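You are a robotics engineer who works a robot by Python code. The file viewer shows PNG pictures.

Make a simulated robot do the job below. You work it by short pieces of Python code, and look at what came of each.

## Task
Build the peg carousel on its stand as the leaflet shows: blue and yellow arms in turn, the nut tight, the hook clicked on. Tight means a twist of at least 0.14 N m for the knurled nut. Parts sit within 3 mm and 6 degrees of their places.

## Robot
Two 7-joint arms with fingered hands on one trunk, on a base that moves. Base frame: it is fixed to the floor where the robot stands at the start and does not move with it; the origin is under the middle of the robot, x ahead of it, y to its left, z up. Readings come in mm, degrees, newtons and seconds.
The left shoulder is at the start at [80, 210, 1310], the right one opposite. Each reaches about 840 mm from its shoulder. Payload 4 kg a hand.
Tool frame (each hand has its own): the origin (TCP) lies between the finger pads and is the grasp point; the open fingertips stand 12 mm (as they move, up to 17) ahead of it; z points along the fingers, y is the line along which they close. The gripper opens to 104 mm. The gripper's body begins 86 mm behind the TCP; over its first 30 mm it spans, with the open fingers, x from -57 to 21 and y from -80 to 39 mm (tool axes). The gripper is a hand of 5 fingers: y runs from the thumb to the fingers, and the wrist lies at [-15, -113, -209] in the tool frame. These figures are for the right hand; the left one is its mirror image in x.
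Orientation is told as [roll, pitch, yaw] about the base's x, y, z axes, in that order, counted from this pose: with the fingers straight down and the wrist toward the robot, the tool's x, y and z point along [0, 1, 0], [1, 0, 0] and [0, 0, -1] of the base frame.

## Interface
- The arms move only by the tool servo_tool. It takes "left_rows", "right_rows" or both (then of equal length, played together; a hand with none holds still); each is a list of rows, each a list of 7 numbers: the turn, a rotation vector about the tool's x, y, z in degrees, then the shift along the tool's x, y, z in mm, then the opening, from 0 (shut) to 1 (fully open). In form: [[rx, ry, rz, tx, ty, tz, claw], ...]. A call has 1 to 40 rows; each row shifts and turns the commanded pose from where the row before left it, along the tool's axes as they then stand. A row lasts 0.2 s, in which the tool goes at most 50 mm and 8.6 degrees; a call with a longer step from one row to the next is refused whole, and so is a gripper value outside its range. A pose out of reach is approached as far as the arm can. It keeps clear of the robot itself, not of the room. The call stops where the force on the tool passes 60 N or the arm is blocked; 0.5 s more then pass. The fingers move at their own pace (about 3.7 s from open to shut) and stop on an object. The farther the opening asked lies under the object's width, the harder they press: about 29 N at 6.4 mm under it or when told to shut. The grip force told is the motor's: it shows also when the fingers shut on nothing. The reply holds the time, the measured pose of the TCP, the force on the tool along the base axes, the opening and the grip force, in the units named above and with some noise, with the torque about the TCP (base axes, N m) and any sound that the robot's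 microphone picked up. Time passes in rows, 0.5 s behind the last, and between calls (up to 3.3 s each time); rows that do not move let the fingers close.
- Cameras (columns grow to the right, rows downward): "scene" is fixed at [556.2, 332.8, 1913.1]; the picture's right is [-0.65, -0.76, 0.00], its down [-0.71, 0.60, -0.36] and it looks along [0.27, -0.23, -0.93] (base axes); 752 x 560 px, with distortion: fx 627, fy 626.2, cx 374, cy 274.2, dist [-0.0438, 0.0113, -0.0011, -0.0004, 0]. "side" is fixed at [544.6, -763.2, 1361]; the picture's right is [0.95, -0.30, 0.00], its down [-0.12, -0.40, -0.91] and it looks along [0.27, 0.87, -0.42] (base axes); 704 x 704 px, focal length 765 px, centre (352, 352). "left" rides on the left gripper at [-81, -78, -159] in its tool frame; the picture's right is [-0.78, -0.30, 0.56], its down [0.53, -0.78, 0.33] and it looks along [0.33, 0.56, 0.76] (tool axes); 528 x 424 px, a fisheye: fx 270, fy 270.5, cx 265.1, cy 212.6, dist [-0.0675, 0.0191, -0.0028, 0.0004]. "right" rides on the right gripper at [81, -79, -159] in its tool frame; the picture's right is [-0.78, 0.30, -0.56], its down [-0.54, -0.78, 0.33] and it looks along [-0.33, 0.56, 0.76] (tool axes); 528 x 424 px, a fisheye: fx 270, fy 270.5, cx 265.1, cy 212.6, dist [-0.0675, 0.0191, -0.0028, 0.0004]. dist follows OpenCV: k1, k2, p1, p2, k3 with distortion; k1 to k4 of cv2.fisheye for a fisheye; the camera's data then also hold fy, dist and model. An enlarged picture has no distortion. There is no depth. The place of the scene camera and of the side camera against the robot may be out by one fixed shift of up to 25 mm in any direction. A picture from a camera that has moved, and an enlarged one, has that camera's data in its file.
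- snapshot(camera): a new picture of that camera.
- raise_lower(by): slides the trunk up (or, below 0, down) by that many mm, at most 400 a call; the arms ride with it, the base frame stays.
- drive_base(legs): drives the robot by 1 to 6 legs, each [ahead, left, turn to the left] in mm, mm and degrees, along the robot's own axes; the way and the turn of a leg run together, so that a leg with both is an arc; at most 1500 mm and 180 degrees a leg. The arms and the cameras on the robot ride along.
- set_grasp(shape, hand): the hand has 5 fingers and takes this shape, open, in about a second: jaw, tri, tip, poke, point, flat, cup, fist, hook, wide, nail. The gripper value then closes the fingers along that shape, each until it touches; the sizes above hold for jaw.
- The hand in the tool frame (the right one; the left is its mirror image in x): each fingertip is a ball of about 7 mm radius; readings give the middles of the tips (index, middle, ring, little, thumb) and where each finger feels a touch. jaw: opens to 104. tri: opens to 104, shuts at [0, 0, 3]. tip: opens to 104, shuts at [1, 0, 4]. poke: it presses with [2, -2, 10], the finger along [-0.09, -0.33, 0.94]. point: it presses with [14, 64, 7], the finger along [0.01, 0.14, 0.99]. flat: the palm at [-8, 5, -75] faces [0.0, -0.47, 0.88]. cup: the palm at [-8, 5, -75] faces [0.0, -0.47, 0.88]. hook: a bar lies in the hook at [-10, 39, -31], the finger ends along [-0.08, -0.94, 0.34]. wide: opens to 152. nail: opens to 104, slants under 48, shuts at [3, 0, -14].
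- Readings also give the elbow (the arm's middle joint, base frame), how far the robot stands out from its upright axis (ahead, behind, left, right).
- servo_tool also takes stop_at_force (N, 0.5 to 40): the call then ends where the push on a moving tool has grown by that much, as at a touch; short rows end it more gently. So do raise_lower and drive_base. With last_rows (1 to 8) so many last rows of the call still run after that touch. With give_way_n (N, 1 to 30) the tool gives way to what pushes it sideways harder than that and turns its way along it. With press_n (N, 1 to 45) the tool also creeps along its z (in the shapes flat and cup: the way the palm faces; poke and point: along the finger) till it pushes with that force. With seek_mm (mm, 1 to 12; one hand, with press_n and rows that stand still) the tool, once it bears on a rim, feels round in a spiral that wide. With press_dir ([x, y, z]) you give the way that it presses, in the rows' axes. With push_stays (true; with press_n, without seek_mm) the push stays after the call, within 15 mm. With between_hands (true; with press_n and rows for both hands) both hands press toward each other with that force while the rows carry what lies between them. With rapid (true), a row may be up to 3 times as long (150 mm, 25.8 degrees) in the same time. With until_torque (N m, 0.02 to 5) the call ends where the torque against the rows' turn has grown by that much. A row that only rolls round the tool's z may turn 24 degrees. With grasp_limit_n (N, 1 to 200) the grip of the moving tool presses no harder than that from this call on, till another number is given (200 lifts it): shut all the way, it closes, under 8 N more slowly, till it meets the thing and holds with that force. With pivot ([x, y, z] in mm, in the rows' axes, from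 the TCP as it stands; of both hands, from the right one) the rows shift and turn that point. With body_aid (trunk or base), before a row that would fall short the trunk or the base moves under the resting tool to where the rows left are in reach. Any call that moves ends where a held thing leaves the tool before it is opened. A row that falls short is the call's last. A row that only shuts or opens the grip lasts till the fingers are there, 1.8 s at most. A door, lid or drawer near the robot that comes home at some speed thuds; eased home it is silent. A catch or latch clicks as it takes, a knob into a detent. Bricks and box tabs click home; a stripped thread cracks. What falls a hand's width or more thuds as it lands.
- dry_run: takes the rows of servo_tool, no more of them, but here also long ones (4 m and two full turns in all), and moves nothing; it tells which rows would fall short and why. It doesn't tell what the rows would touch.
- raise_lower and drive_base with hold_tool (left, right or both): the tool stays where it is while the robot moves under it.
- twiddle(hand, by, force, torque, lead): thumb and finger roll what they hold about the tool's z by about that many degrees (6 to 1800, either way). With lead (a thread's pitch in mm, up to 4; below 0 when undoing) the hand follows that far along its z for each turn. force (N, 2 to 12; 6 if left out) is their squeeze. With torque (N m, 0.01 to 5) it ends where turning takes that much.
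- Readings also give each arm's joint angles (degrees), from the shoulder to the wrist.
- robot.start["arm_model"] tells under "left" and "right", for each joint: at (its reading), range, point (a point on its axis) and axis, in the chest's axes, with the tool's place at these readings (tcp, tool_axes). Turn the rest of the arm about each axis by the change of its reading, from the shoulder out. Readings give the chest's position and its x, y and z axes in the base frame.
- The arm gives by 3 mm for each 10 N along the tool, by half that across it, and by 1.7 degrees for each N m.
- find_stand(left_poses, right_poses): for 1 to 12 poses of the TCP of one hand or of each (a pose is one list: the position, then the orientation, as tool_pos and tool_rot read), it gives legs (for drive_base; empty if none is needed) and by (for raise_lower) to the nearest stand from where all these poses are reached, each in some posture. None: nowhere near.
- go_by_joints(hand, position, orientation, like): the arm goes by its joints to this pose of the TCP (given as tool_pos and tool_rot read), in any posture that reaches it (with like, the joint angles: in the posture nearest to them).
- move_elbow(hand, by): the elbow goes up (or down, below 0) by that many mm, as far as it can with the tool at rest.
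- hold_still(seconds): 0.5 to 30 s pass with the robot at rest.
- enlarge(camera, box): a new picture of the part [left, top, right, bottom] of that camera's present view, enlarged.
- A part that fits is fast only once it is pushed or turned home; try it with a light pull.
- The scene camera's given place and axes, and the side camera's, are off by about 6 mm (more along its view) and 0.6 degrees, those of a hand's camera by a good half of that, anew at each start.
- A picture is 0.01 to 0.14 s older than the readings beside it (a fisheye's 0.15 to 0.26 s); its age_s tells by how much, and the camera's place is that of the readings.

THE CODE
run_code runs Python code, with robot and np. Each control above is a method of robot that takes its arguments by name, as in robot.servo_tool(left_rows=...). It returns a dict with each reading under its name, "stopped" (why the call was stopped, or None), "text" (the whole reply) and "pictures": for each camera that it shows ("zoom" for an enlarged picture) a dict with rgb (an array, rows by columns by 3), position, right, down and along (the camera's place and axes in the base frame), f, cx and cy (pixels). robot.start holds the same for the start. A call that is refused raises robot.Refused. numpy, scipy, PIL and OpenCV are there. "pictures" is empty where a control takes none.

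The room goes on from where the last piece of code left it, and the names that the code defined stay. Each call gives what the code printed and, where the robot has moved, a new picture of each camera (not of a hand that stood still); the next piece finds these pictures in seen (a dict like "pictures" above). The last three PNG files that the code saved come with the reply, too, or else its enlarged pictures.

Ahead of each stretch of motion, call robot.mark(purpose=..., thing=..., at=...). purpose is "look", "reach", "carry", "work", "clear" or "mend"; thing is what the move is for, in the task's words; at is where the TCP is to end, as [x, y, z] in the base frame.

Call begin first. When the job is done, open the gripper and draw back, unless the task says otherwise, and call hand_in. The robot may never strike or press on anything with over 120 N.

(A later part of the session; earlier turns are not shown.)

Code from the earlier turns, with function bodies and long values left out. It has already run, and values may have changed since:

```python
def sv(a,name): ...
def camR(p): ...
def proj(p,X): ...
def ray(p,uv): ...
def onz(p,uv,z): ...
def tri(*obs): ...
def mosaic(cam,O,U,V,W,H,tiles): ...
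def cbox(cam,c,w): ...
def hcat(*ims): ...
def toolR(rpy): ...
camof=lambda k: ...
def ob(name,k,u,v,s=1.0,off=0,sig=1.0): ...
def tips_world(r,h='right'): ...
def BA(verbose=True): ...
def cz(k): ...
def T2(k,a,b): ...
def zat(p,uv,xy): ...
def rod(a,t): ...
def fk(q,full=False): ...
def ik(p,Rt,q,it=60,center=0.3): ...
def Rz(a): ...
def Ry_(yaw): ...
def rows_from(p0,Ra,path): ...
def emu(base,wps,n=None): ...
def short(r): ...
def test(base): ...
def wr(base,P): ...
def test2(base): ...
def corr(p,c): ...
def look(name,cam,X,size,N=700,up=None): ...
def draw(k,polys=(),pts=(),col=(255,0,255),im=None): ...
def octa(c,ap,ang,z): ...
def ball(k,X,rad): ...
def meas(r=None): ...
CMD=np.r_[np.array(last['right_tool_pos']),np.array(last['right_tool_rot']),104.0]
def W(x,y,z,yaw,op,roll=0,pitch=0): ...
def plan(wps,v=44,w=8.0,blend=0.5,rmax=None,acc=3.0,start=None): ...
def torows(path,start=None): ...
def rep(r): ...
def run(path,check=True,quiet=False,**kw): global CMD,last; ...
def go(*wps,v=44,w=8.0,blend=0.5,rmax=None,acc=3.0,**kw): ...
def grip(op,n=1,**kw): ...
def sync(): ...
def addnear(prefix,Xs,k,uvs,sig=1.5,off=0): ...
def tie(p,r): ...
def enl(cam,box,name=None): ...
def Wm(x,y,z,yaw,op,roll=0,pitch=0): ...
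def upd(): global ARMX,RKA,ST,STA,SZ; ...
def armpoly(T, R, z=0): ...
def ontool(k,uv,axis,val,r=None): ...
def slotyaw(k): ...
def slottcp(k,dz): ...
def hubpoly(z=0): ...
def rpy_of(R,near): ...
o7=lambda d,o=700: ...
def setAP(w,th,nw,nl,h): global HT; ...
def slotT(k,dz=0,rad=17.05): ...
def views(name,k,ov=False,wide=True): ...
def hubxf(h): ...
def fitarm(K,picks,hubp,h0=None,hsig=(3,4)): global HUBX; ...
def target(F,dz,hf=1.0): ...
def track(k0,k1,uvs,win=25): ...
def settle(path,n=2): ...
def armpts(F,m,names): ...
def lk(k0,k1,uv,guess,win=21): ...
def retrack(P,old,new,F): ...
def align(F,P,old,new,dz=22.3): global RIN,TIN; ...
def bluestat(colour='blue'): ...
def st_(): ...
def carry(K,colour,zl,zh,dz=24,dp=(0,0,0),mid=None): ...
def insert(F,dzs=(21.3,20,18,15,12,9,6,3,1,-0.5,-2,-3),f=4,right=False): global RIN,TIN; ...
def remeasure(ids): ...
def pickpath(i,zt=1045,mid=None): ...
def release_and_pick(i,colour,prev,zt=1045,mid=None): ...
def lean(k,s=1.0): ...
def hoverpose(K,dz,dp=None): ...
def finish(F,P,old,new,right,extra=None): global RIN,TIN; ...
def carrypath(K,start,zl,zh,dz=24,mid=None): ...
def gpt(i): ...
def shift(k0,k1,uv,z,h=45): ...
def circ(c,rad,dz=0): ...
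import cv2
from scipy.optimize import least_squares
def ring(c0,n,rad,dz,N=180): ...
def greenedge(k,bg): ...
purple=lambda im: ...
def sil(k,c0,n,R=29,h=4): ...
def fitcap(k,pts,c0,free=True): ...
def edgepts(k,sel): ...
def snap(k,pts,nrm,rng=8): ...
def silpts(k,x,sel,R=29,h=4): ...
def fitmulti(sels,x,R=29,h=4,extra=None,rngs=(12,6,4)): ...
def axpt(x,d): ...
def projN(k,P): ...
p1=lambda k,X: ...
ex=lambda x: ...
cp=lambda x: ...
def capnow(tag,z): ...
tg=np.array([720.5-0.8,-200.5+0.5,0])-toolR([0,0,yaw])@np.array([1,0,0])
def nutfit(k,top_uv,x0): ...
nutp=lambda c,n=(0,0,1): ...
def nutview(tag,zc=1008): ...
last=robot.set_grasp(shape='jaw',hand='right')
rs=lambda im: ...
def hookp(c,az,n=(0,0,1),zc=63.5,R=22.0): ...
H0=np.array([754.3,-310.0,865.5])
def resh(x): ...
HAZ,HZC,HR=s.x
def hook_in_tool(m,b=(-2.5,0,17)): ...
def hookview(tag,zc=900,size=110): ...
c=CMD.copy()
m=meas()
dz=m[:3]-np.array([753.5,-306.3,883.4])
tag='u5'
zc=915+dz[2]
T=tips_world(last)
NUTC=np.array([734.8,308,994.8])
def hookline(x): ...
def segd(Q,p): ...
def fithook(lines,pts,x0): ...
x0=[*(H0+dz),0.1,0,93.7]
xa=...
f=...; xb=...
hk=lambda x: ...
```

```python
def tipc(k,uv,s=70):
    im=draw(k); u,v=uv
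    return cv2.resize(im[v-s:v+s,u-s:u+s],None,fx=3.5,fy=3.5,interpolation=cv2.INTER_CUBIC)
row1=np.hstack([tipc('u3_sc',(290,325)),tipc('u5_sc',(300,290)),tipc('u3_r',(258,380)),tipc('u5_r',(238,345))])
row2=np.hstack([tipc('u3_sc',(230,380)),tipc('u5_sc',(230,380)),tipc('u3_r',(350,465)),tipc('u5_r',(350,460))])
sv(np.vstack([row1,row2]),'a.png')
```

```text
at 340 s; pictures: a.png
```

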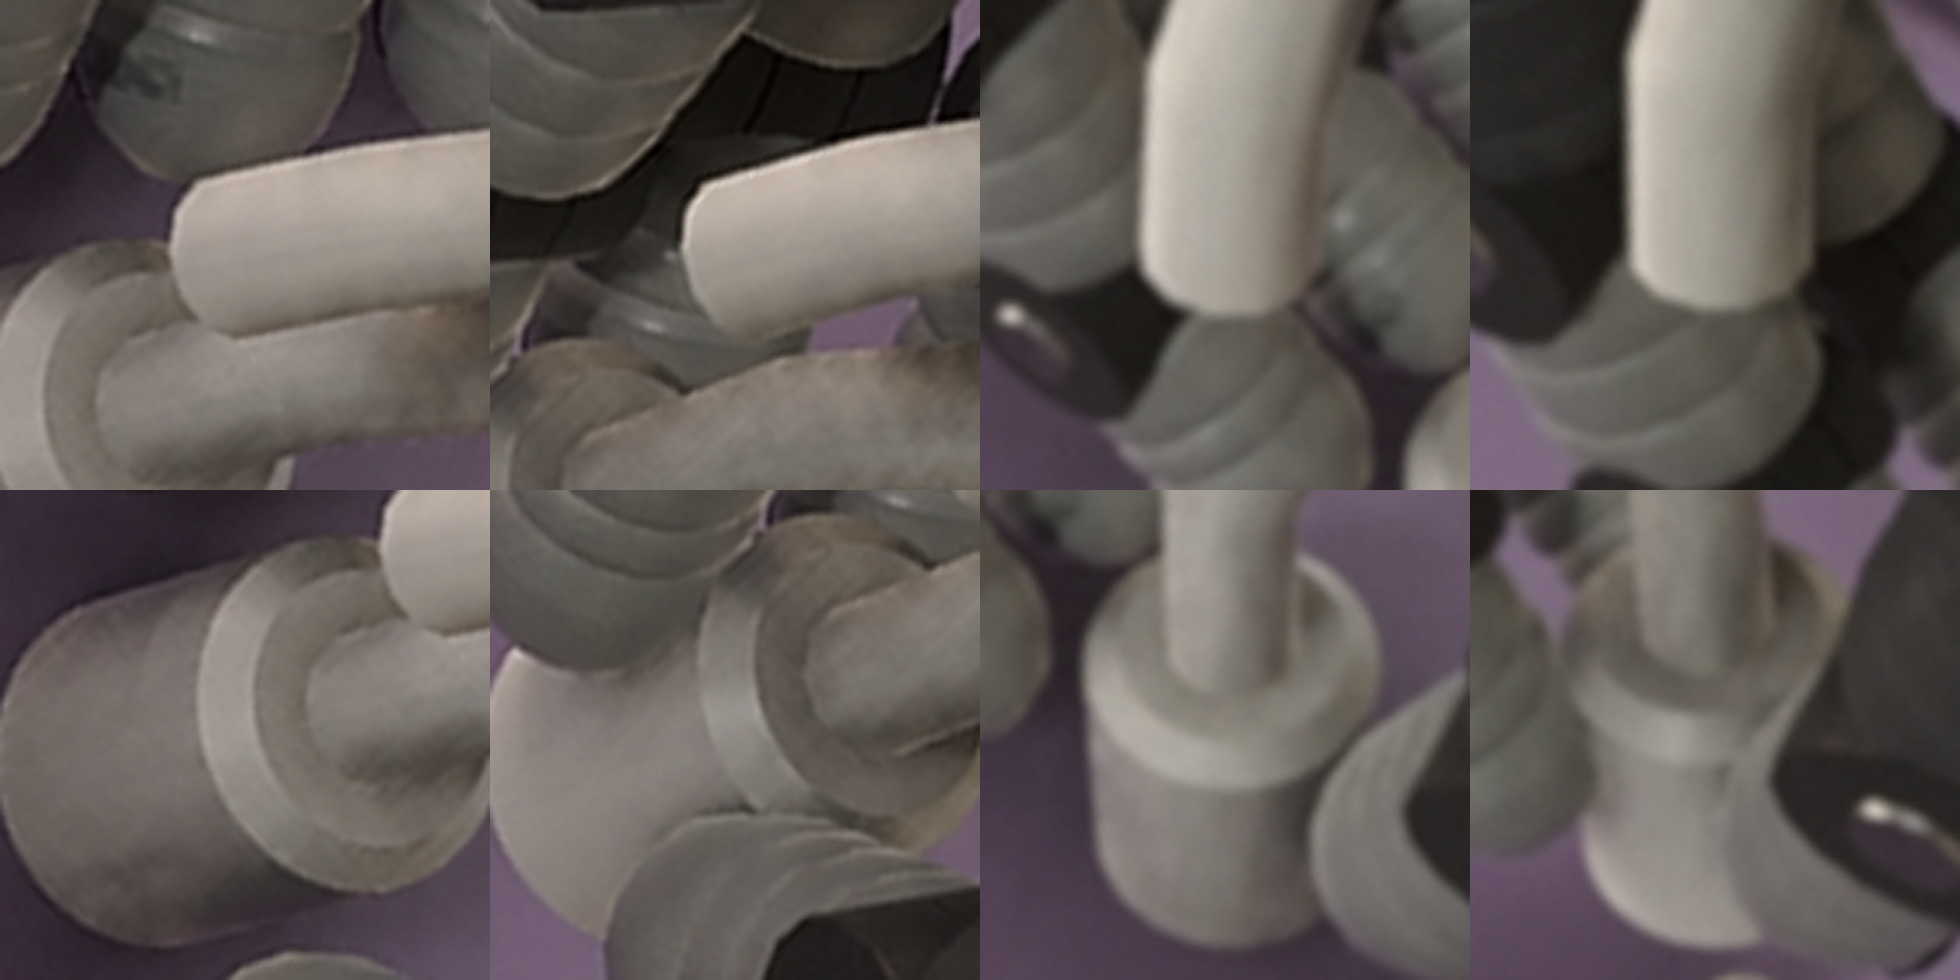

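```python
def tipX(x,t):
    L,n,u=hookline(x); return np.array(x[:3])+HZC*n+HR*(np.cos(t)*u+np.sin(t)*n)
xu=np.array([*H0,0,0,HAZ])
s=least_squares(lambda t:p1('u3_sc',tipX(xu,t[0]))-(282.9,329.3),[0.]); TT=s.x[0]; print(np.degrees(TT),s.fun)
def fithook(lines,pts,x0,hoff=None):
    def res(x):
        L,n,u=hookline(x); o=[]
        of=lambda k:(x[6:9] if k.endswith('_r') else 0)
        for k,P in lines.items():
            Q=projN(k,L+of(k)); o+=[0.5*segd(Q,np.array(p,float)) for p in P]
        for k,what,uv in pts:
            X=tipX(x,TT) if what=='tip' else x[:3]+what*n
            o+=list(p1(k,X+of(k))-uv)
        o+=list(1.5*(x[6:9]-hoff))
        return np.array(o)
    s=least_squares(res,[*x0[:6],*hoff],x_scale=[1,1,1,.02,.02,1,1,1,1]); return s.x,s.fun
xa,f=fithook({'u5_sd':[(365,440),(400,401),(447,340),(449,290),(440,245)],'u5_sc':[(292,349),(360,332),(400,328),(450,324),(320,286),(350,277),(395,270)],'u5_r':[(238,290),(255,235),(280,200),(344,400)]},
             [('u5_sd',0,(352,565)),('u5_sd',21,(360,472)),('u5_sc',21,(268,361)),('u5_sc',0,(202,390)),('u5_sc','tip',(299.1,293.7)),('u5_r','tip',(240.3,349.3)),('u5_r',0,(351,487)),('u5_r',21,(347,428))],xa,np.array([0,1.3,-1.3]))
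print(xa.round(2),np.degrees(xa[3:5]).round(1),f.round(1))
m=meas(); Rt=toolR(m[3:6]); L,n,u=hookline(xa)
hb=Rt.T@(xa[:3]+xa[6:9]-m[:3]); hn=Rt.T@n; hu=Rt.T@u; print(hb,hn,hu)
def pose_for(az,hn,hu):
    A=np.array([hu,np.cross(hn,hu),hn]).T
    U=np.array([np.cos(np.radians(az)),np.sin(np.radians(az)),0]); Z=np.array([0,0,1.])
    return np.array([U,np.cross(Z,U),Z]).T@A.T
Rg=pose_for(110.5,hn,hu); rp=np.array(rpy_of(Rg)); print(rp)
tg=np.array([734.3,309.5,1031])-Rg@hb; print(tg)
```

```text
1.5310101006047727 [-0.15 -0.57]
[ 754.33 -307.09  910.35    0.08   -0.02   92.78   -0.59    1.31   -0.92] [ 4.6 -1.2] [-0.   0.6  3.1  1.9  2.4  1.5  3.2  3.6  3.   0.2 -0.7 -0.7 -1.4 -2.1  0.5  0.3 -0.1 -2.1  1.6 -0.4 -1.1  1.5 -0.5 -1.  -0.9 -0.9 -2.1  1.   0.6 -2.5 -0.1
  0.3 -0.9  0.   0.6]
[-3.28  0.69 17.56] [-0.02  0.01 -1.  ] [ 1.    0.02 -0.02]
Traceback (most recent call last):
  File "code115", line 27, in <module>
    Rg=pose_for(110.5,hn,hu); rp=np.array(rpy_of(Rg)); print(rp)
                                          ~~~~~~^^^^
TypeError: rpy_of() missing 1 required positional argument: 'near'
at 340 s; pictures: none, as the robot has not moved
```

```python
rp=np.array(rpy_of(Rg,20)); print(rp)
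tg=np.array([734.5,310.0,1032.5])-Rg@hb; print(tg)
assert abs(rp[0])<4 and abs(rp[1])<4 and abs(rp[2]-21)<4
ro,pi_,ya=rp
r=go(W(752,-270,1040,5,0,pitch=3),W(742,60,1105,13,0,roll=ro/2,pitch=1),W(tg[0],tg[1],1095,ya,0,roll=ro,pitch=pi_),W(tg[0],tg[1],tg[2],ya,0,roll=ro,pitch=pi_),v=38,w=6)
r=grip(0,1)
def hubview(tag,zc=1040):
    m=meas(); Rt=toolR(m[3:6]); b=m[:3]+Rt@hb; n=Rt@hn; u=Rt@hu
    x=[*b,n[0]/n[2],n[1]/n[2],np.degrees(np.arctan2(u[1],u[0]))]; print('hook by hand',np.round(x,2))
    look(tag,'side',(735,308,zc),75);look(tag,'right',(735,309,zc-8),90);look(tag+'w','side',(735,308,zc+30),150);look(tag,'scene',(735,308,zc),110)
    sv(hcat(draw(tag+'_sd',polys=hk(x)+nutp(NUTC-[.5,0,0])),draw(tag+'_r',polys=hk(x)+nutp(NUTC)),draw(tag+'w_sd',polys=hk(x)))[:,:2000],'a.png')
    sv(hcat(draw(tag+'_sd'),draw(tag+'_r'),draw(tag+'_sc',polys=hk(x)))[:,:2000],'b.png')
hubview('v1')
```

```text
[-1.35 -0.37 21.43]
[ 732.4   313.15 1049.97]
stopped: None | time 345.2 | tool_pos [733.5, 312.1, 1051.8] | tool_rot [-1.4, -0.6, 21.1] | contact_force [-0.3, 0.8, -0.3] | torque [0.02, 0.02, -0.01] | grip_width 7.1 | finger_force 14.2 | joint angles [-72.4, 71.2, 88.7, 112.4, -56.3, -64.1, -29.7] | elbow [333.3, 308.3, 1215.1]
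    right_fingertips: [[5.8, 10.2, 3.8], [-11.0, 10.7, 4.2], [-28.0, 4.5, 0.0], [-42.2, 7.3, -12.4], [1.4, -12.9, 2.6]]
    right_touch: [[3.9, 6.8, 4.1], [-8.7, 7.8, 4.5], -, -, [-0.3, -8.2, 2.8]]
    right joints allow a turn about the tool's z of: [180.0, -160.0]
    chest position: [249.7, 175.4, 1309.4]
    meas-cmd [ 1.1  -1.05  1.83 -0.05 -0.23 -0.33]
stopped: None | time 345.5 | tool_pos [733.5, 312.2, 1051.8] | tool_rot [-1.4, -0.6, 21.1] | contact_force [-0.2, 0.4, -1.0] | torque [-0.04, 0.01, -0.05] | grip_width 8.3 | finger_force 14.2 | joint angles [-72.4, 71.2, 88.7, 112.4, -56.3, -64.2, -29.7] | elbow [337.4, 309.6, 1213.7]
    right_mean force: [-0.17, -0.5, -0.1]
    right_fingertips: [[6.5, 9.9, 4.4], [-11.0, 10.7, 4.2], [-28.0, 4.5, 0.0], [-42.2, 7.3, -12.4], [0.6, -13.1, 2.3]]
    right_touch: [[2.0, 7.3, 3.4], [-9.6, 7.5, 3.7], -, -, [-1.1, -7.6, 2.2]]
    right joints allow a turn about the tool's z of: [180.0, -160.0]
    chest position: [249.7, 175.4, 1309.4]
    meas-cmd [ 1.1  -0.95  1.83 -0.05 -0.23 -0.33]
hook by hand [ 735.65  309.05 1034.34   -0.     -0.    110.17]
at 346 s; pictures: scene, right, side, a.png, b.png
```

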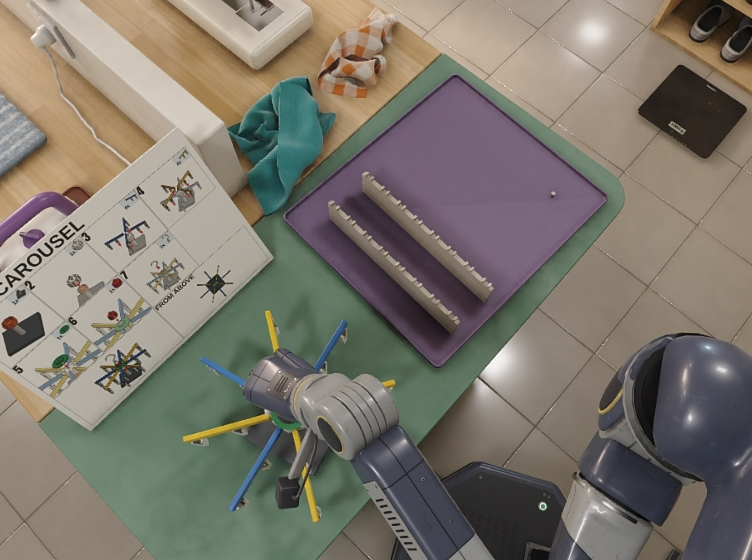

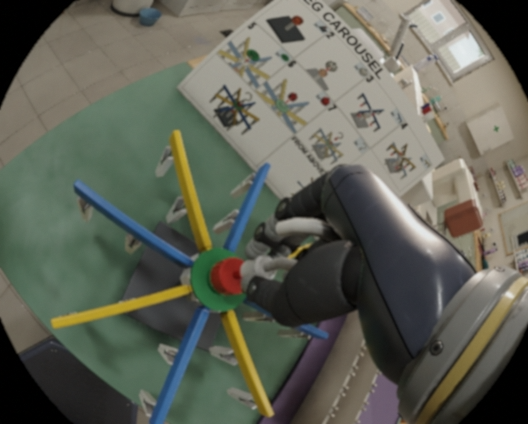

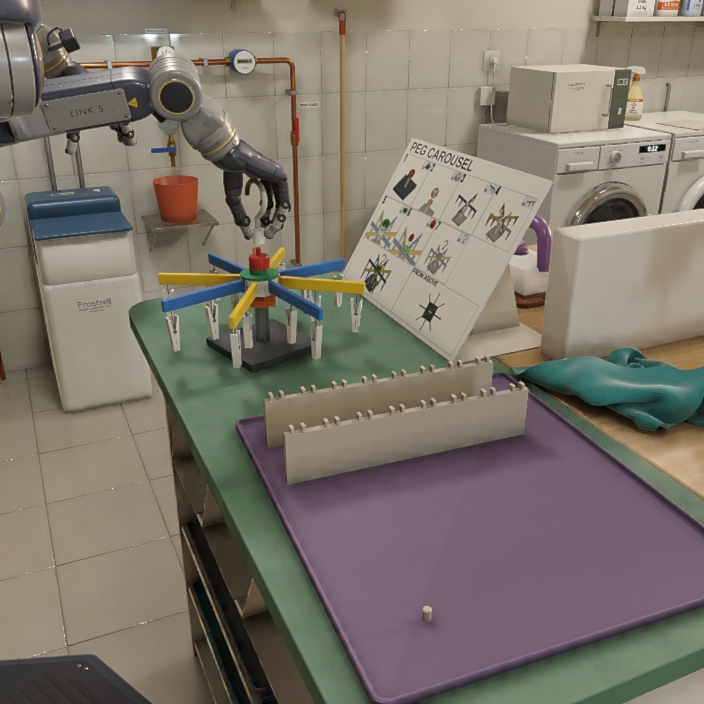

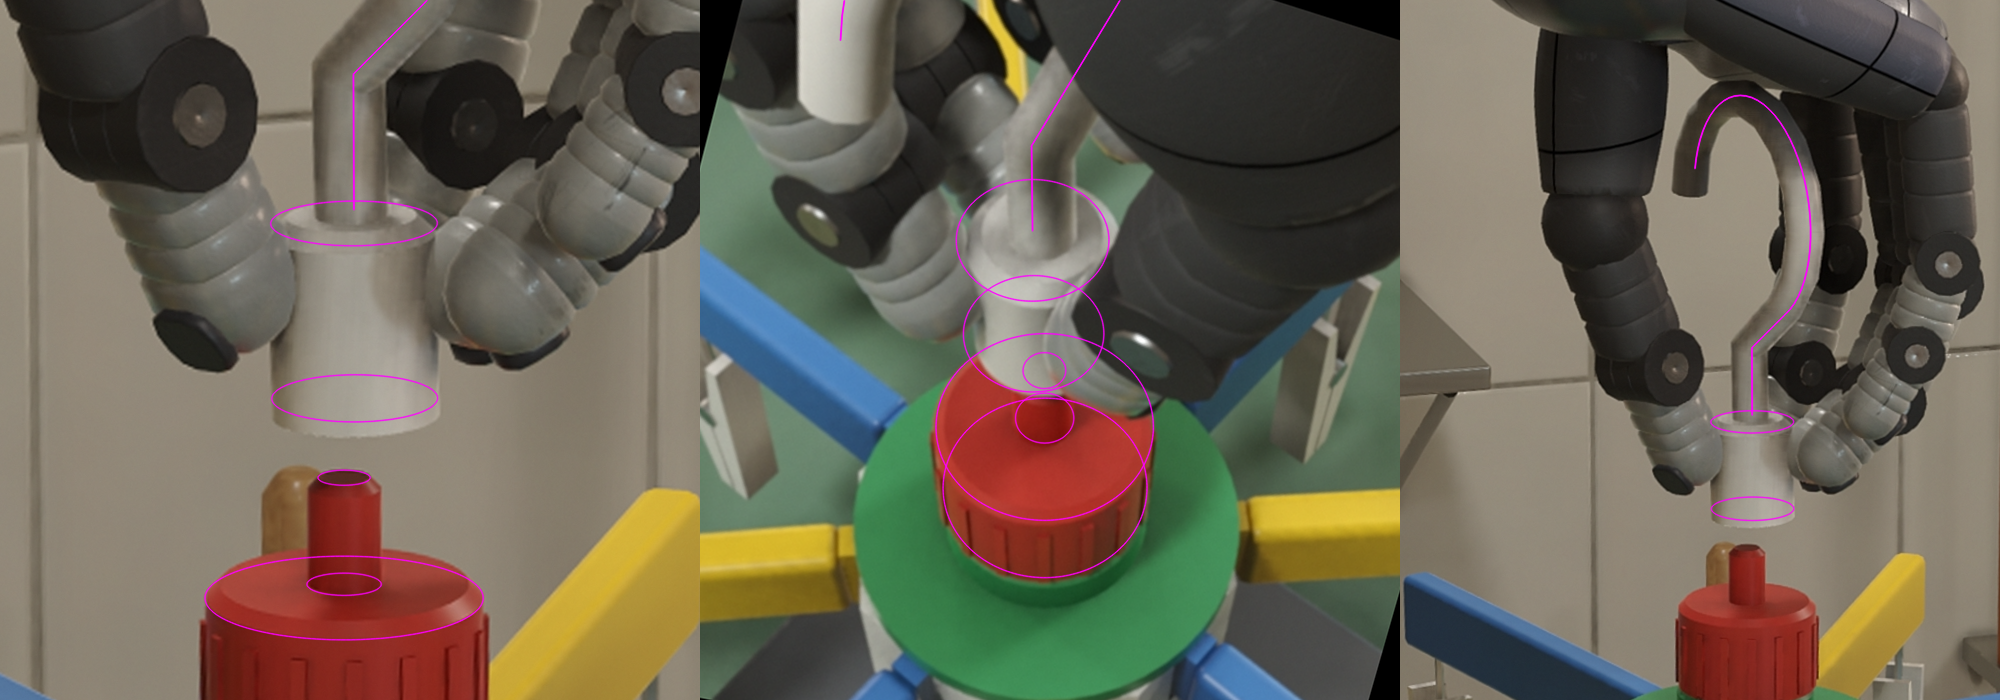

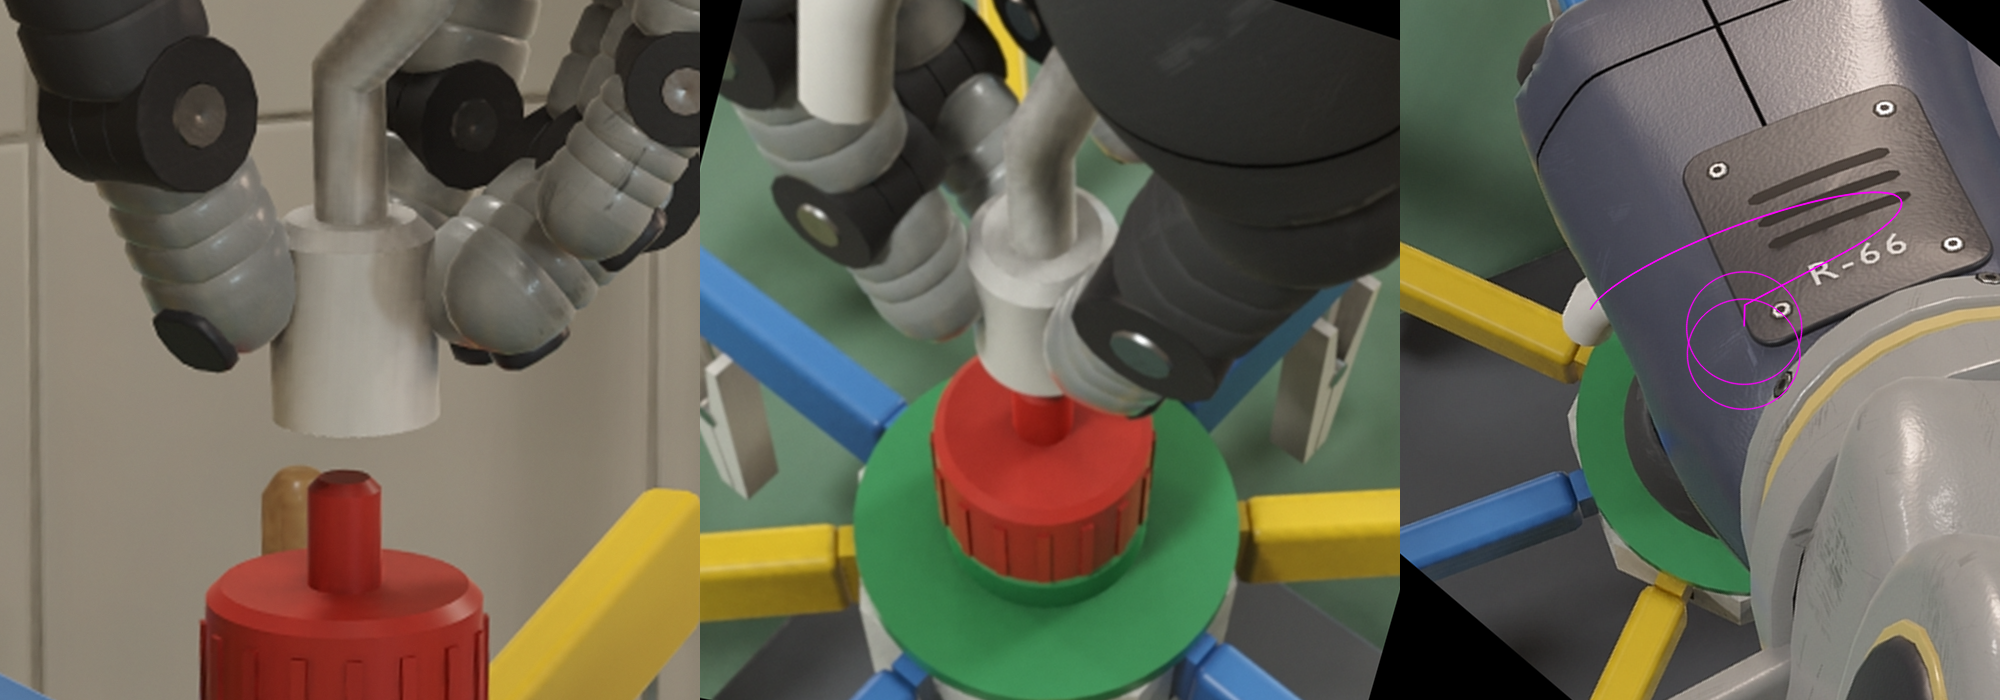

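```python
c=CMD.copy(); pi_=c[4]+0.7
r=go(W(c[0]-0.6,c[1]+0.7,c[2]-3.5,ya,0,roll=ro,pitch=pi_),v=1.3,w=0.6)
hubview('v2',1036)
```

```text
stopped: None | time 347.1 | tool_pos [732.8, 313.8, 1046.1] | tool_rot [-1.3, 0.2, 21.1] | contact_force [0.6, -0.5, 0.1] | torque [0.01, 0.01, 0.01] | grip_width 8.2 | finger_force 13.9 | joint angles [-72.2, 71.0, 89.1, 111.8, -56.4, -64.3, -29.4] | elbow [336.8, 306.5, 1210.0]
    right_fingertips: [[6.5, 9.9, 4.4], [-11.0, 10.7, 4.2], [-28.0, 4.5, 0.0], [-42.2, 7.3, -12.4], [-0.4, -13.5, 3.0]]
    right_touch: [[3.6, 5.3, 4.6], [-7.8, 8.1, 4.0], -, -, [-0.9, -7.5, 2.2]]
    right joints allow a turn about the tool's z of: [170.0, -160.0]
    chest position: [249.8, 175.4, 1309.4]
    meas-cmd [ 1.   -0.05 -0.37  0.05 -0.13 -0.33]
hook by hand [ 734.71  310.59 1028.62    0.01    0.    110.17]
at 347 s; pictures: scene, right, side, a.png, b.png
```

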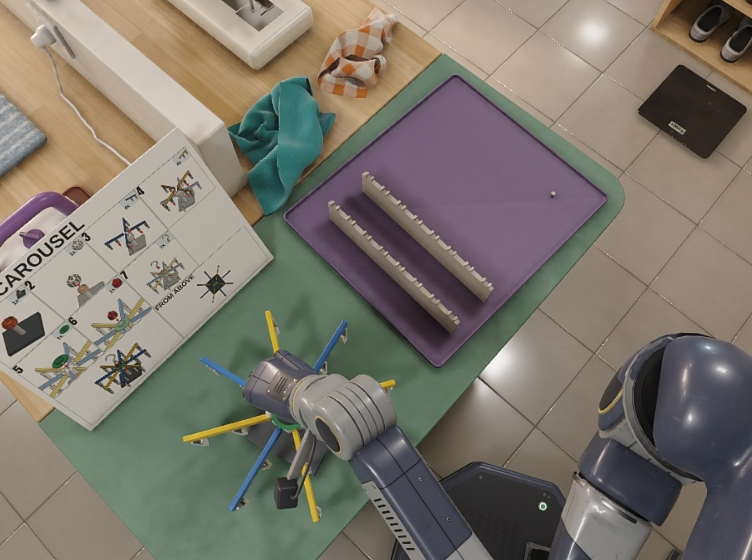

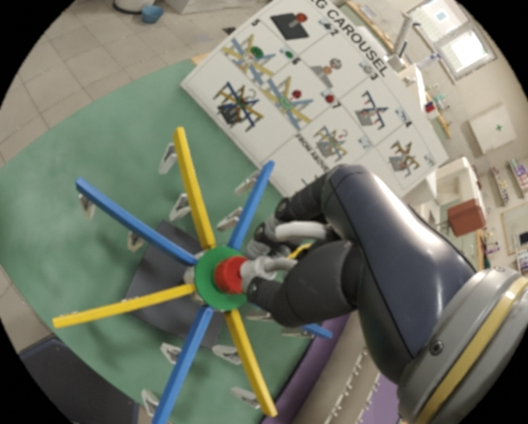

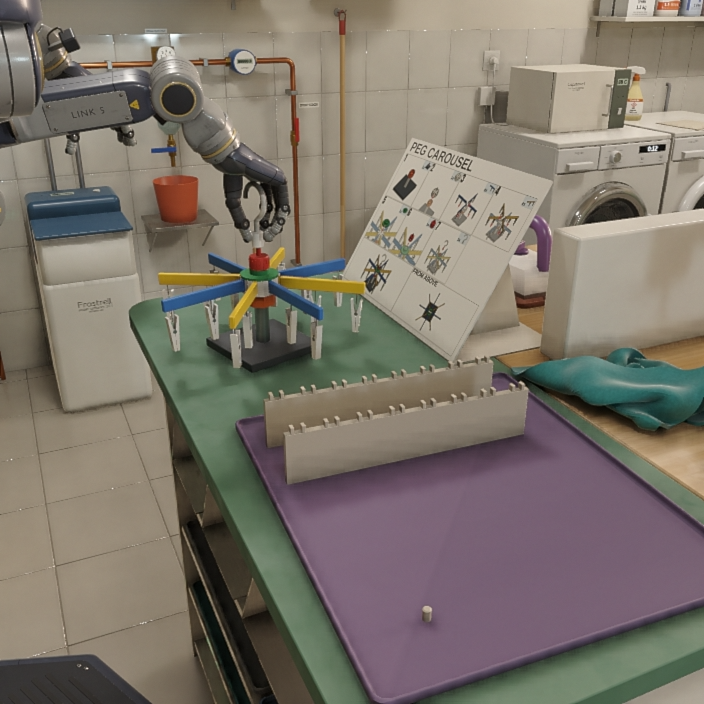

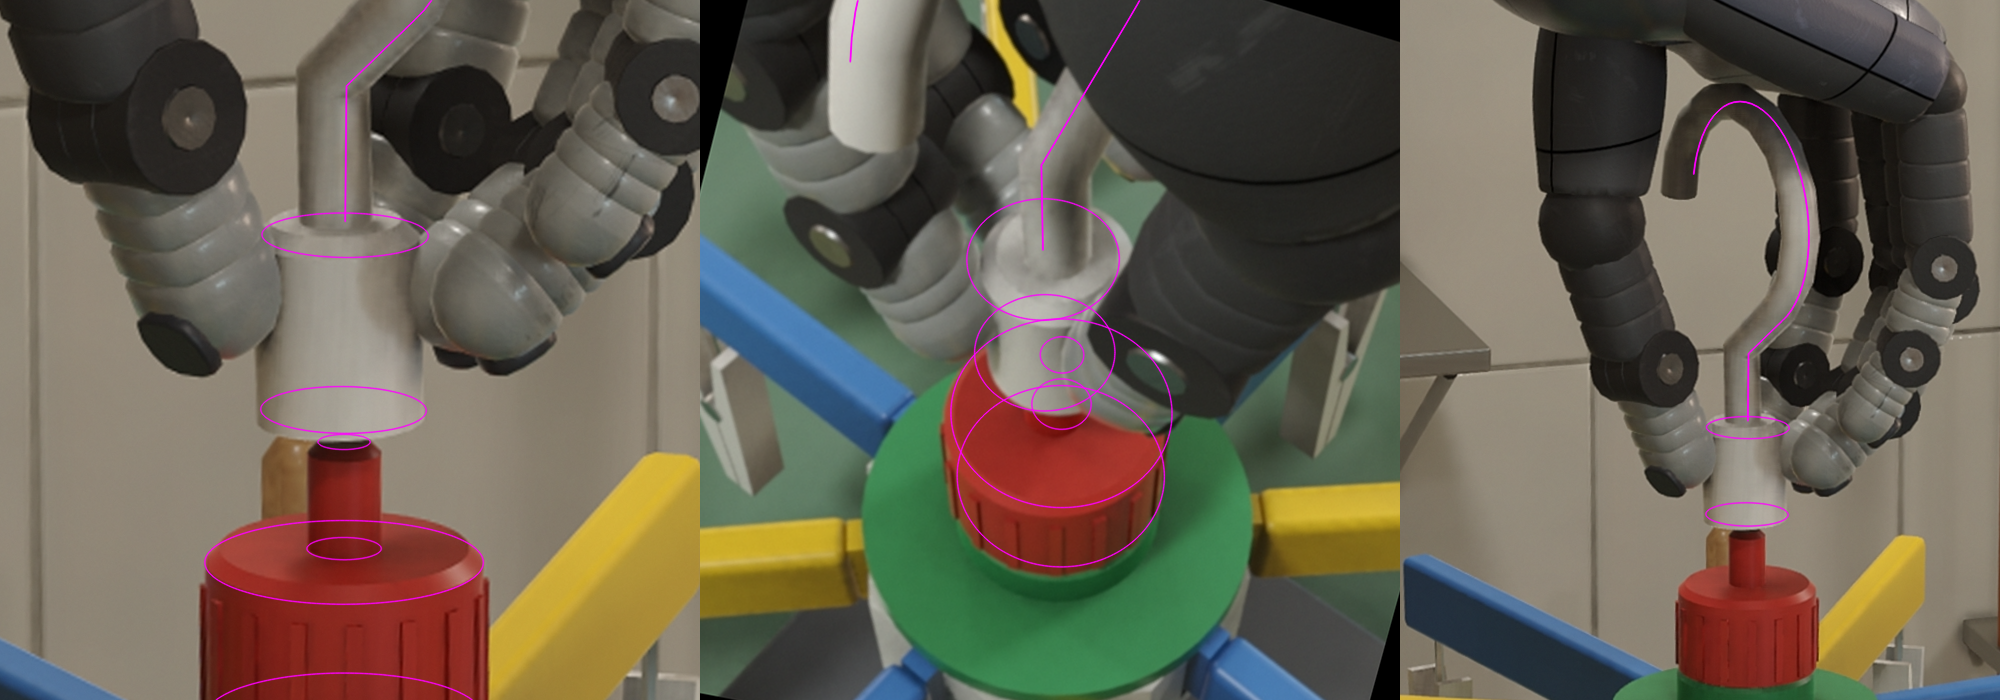

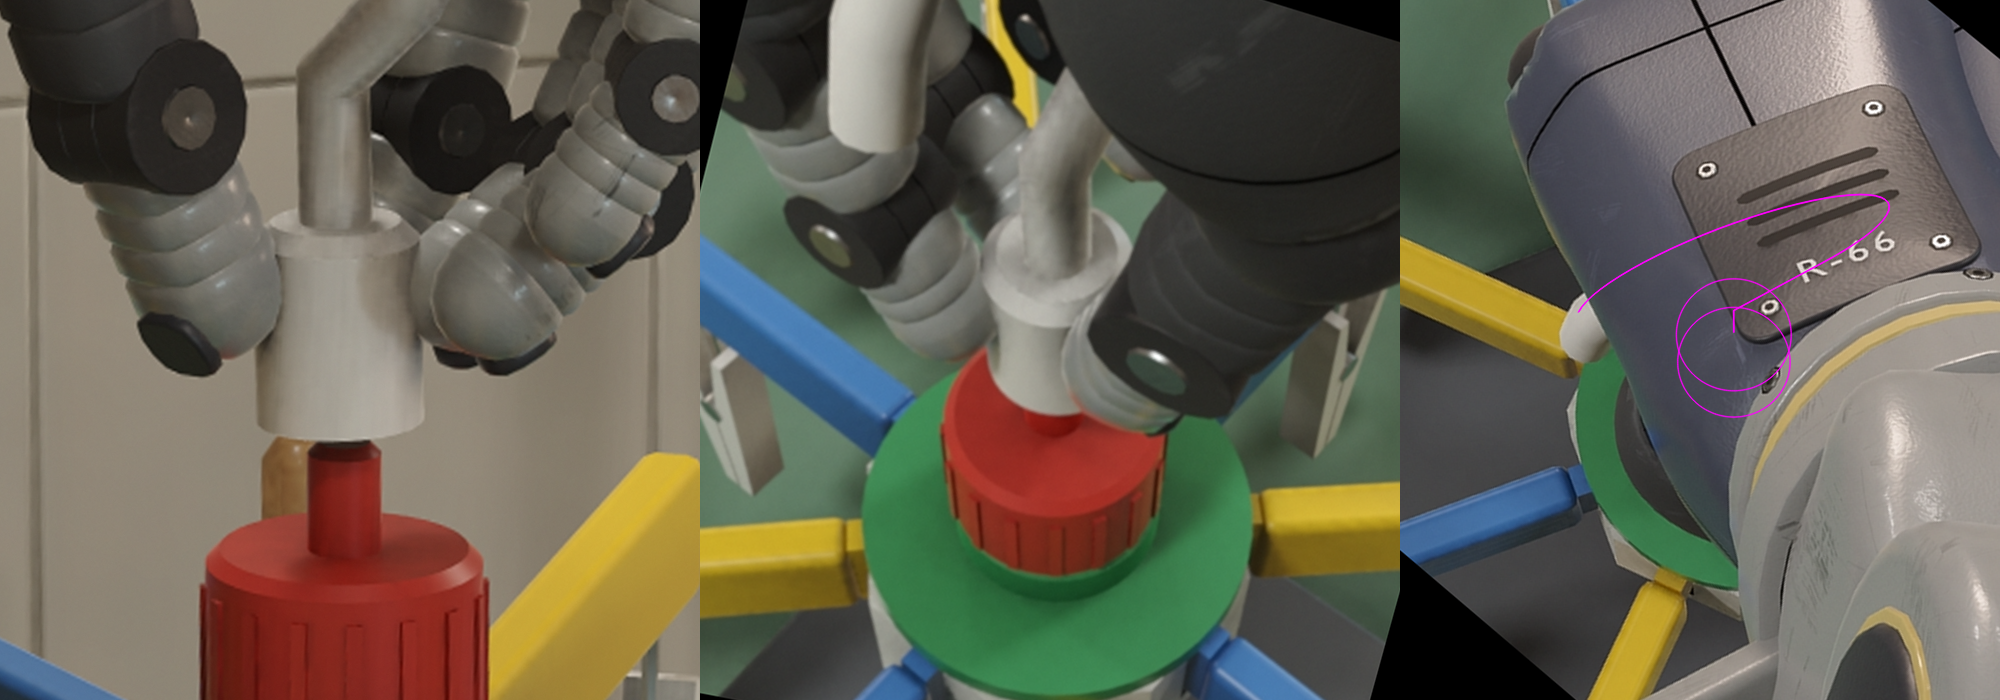

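```python
c=CMD.copy(); pi_=c[4]+1.0
p=plan([W(c[0]+0.6,c[1]+0.5,c[2]-1.2,ya,0,roll=ro,pitch=pi_),W(c[0]+0.6,c[1]+0.5,c[2]-15,ya,0,roll=ro,pitch=pi_)],v=1.1,w=0.6)
r=run(p,stop_at_force=3)
print(np.round(np.array(p)[:,2],1))
print([l for l in last['text'].splitlines() if 'sound' in l.lower() or 'click' in l.lower()])
hubview('v3',1030)
```

```text
stopped: stopped in row 17 (right hand): the force on the tool changed by as much as was asked; the commanded pose now lies on the row's line, as far along as the tool got | time 351.2 | tool_pos [732.9, 313.9, 1033.2] | tool_rot [-1.3, 1.1, 20.9] | contact_force [0.0, -0.5, 2.0] | torque [0.02, 0.04, 0.0] | grip_width 8.3 | finger_force 13.8 | joint angles [-71.5, 70.2, 90.9, 110.3, -55.5, -63.4, -29.4] | elbow [338.5, 310.5, 1207.6]
    right_fingertips: [[6.5, 9.9, 4.4], [-11.0, 10.7, 4.2], [-28.0, 4.5, 0.0], [-42.2, 7.3, -12.4], [0.6, -13.0, 2.9]]
    right_touch: [[3.1, 6.9, 4.2], [-8.0, 6.9, 4.1], -, -, [-0.3, -7.2, 3.9]]
    right joints allow a turn about the tool's z of: [170.0, -160.0]
    chest position: [249.4, 175.3, 1309.4]
    stopped in row 17 (right hand): the force on the tool changed by as much as was asked; the commanded pose now lies on the row's line, as far along as the tool got
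    meas-cmd [ 0.5  -0.45  1.73  0.05 -0.23 -0.53]
[1046.4 1046.  1045.2 1044.1 1043.  1041.9 1040.8 1039.7 1038.6 1037.5 1036.4 1035.3 1034.2 1033.1 1032.2 1031.7 1031.5]
[]
hook by hand [ 734.54  310.59 1015.71    0.02    0.01  109.97]
at 351 s; pictures: scene, right, side, a.png, b.png
```

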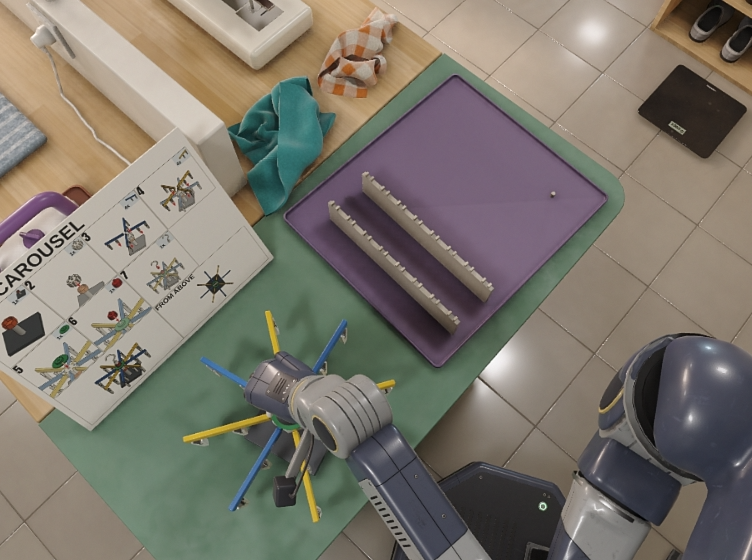

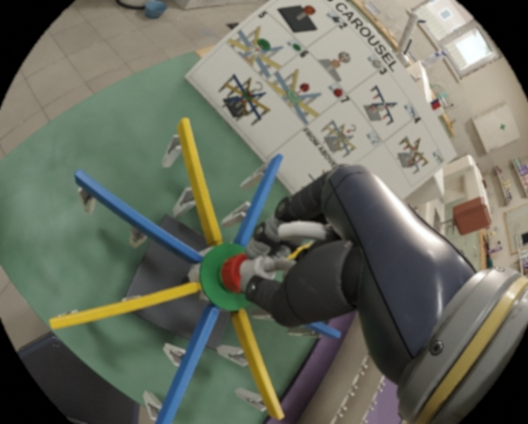

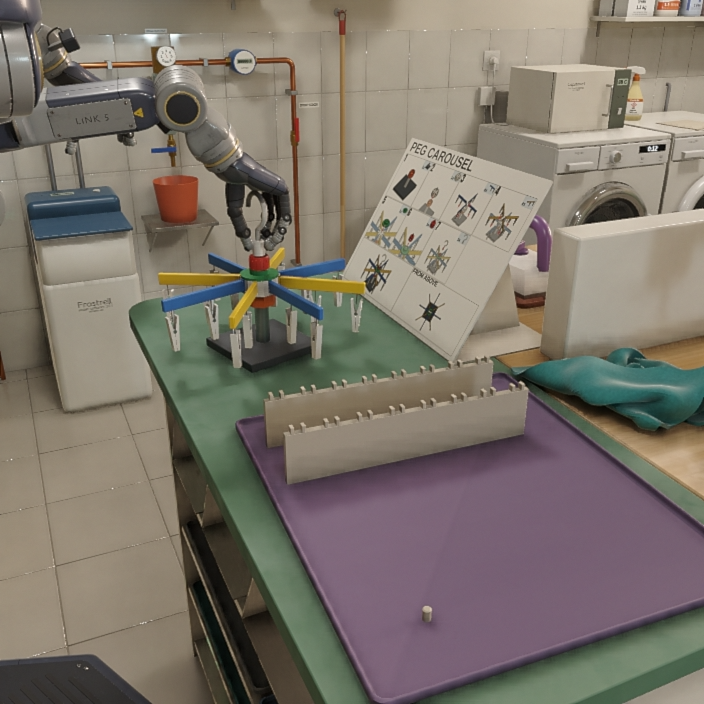

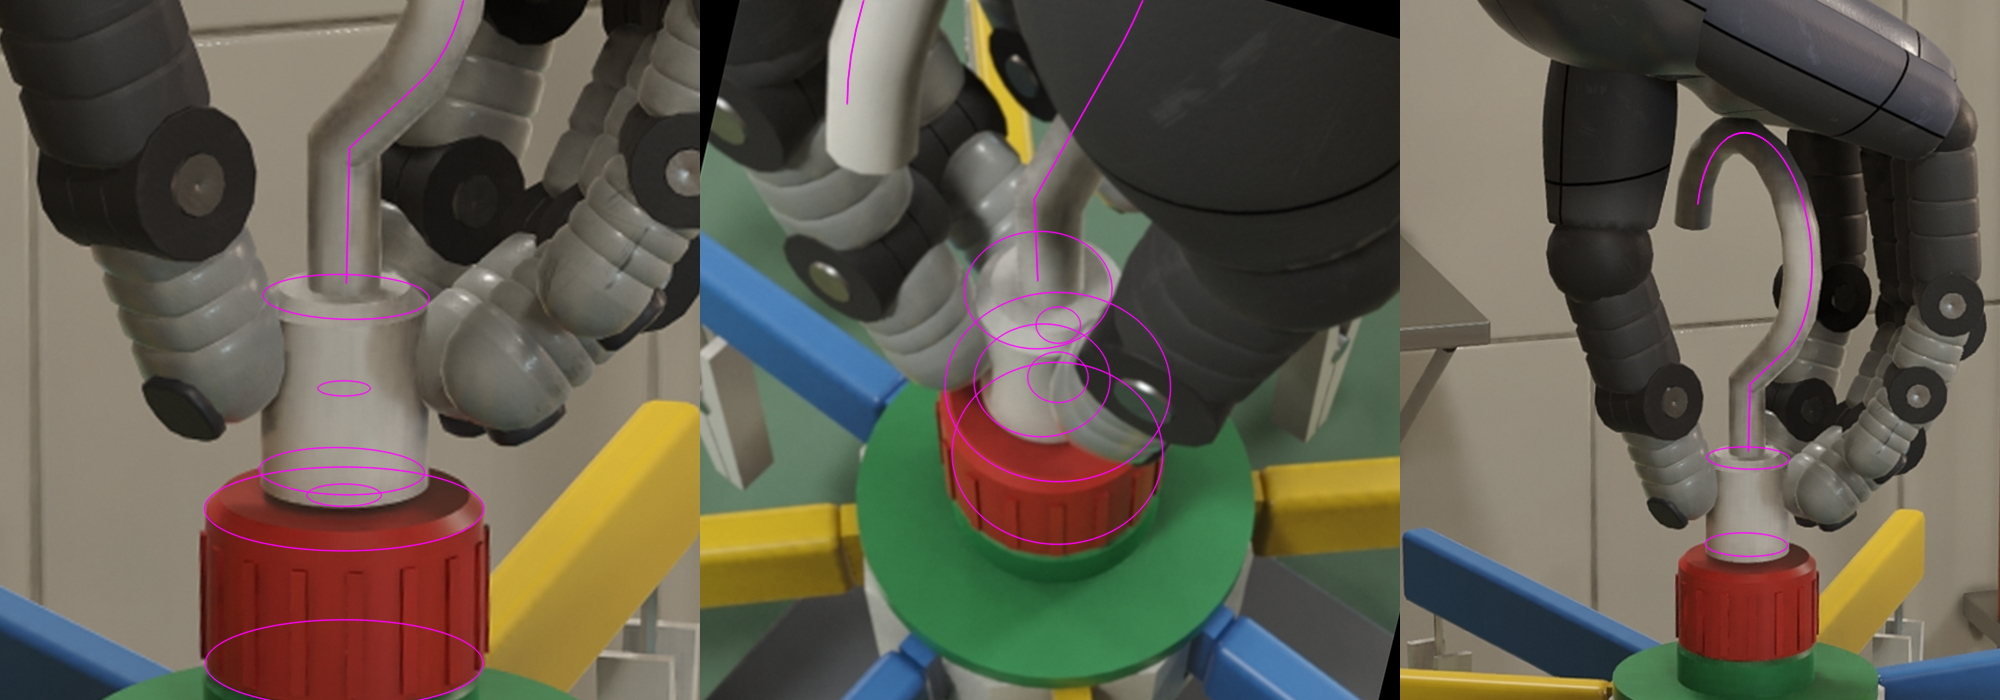

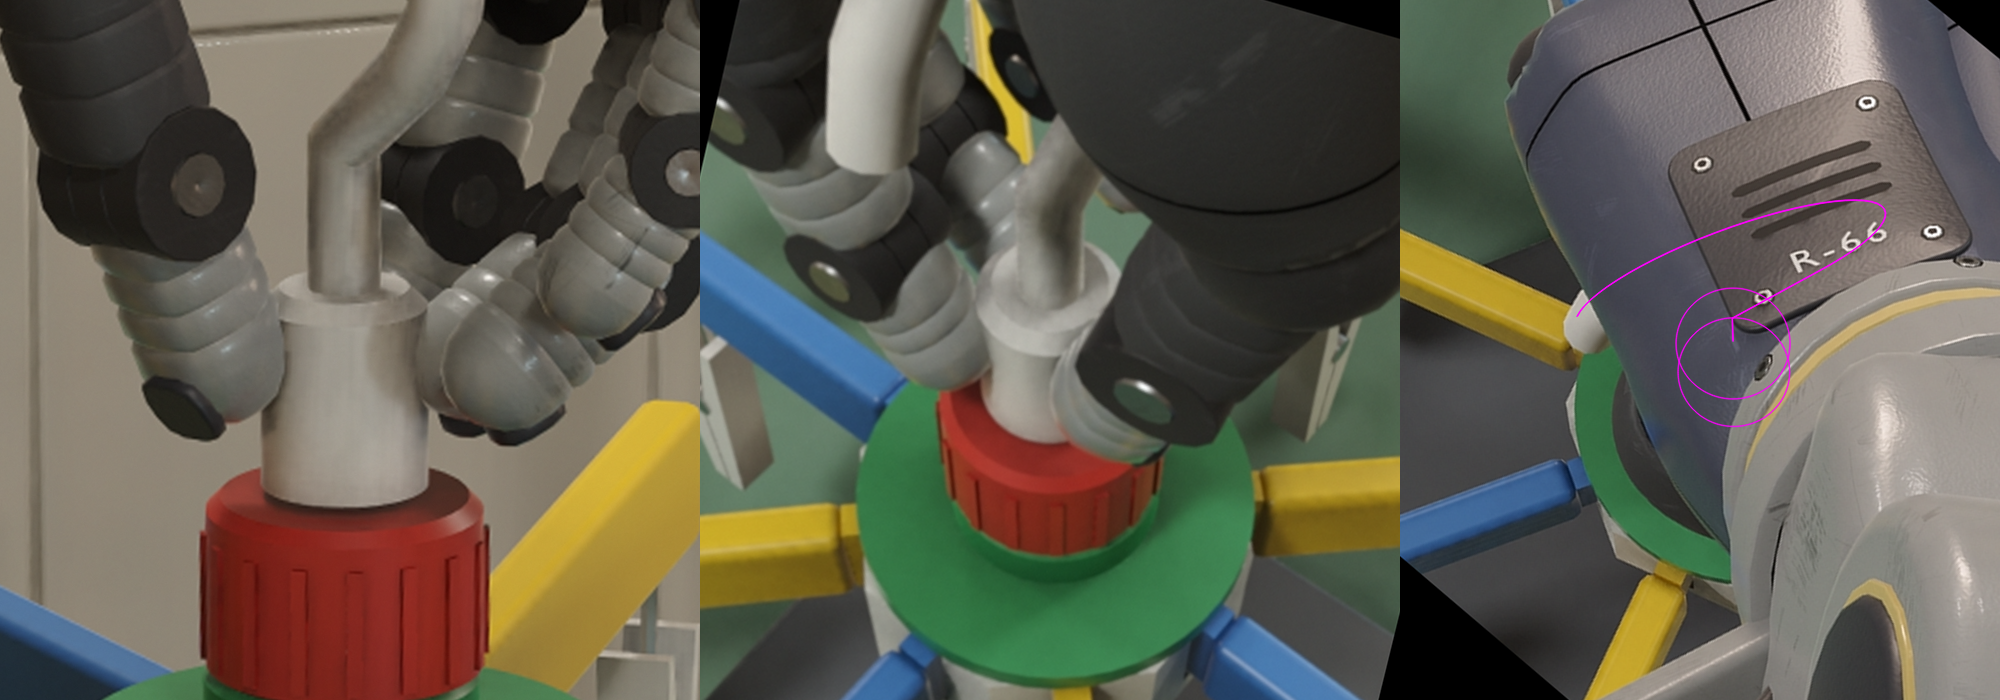

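```python
CMD[2]=1032.5
robot.mark(purpose='work',thing='hook',at=[732.9,313.9,1031])
c=CMD.copy()
p=[W(c[0],c[1],c[2]-0.7*(i+1),ya,0,roll=ro,pitch=pi_) for i in range(10)]
r=run(p,stop_at_force=14)
t=last['text']; print(t[t.find('chest axes'):]); print([k for k in last.keys()])
hubview('v4',1030)
```

```text
stopped: None | time 353.4 | tool_pos [732.9, 313.5, 1029.2] | tool_rot [-1.4, 0.8, 20.9] | contact_force [-0.1, -0.7, 12.1] | torque [0.02, 0.03, 0.02] | grip_width 8.5 | finger_force 15.0 | joint angles [-71.7, 69.7, 91.3, 110.1, -54.9, -62.8, -29.1] | elbow [339.0, 303.3, 1204.4]
    right_fingertips: [[6.5, 9.9, 4.4], [-11.9, 11.1, 3.3], [-28.0, 4.5, 0.0], [-42.2, 7.3, -12.4], [0.6, -13.0, 2.9]]
    right_touch: [[2.2, 5.8, 2.8], [-7.7, 6.5, 3.3], -, -, [-0.6, -7.4, 1.8]]
    right joints allow a turn about the tool's z of: [170.0, -160.0]
    chest position: [247.5, 173.7, 1309.8]
    heard: snap
    meas-cmd [ 0.5  -0.85  3.7  -0.05 -0.53 -0.53]
chest axes: [[0.8394, 0.5435, -0.0012], [-0.5435, 0.8394, -0.0011], [0.0004, 0.0016, 1.0]]
heard: snap
['stopped', 'text', 'time', 'left_tool_pos', 'left_tool_rot', 'left_contact_force', 'left_torque', 'left_grip_width', 'left_finger_force', 'left_shape', 'left_fingertips', 'left_joint angles', 'left_elbow', 'right_tool_pos', 'right_tool_rot', 'right_contact_force', 'right_torque', 'right_grip_width', 'right_finger_force', 'right_shape', 'right_fingertips', 'right_touch', 'right_joint angles', 'right_elbow', "right joints allow a turn about the tool's z of", 'trunk travel left (down, up)', 'robot x, y, heading', 'stands out', 'chest position', 'chest axes', 'heard', 'pictures']
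hook by hand [ 734.64  310.19 1011.72    0.02    0.01  109.97]
at 353 s; pictures: scene, side, a.png, b.png
```

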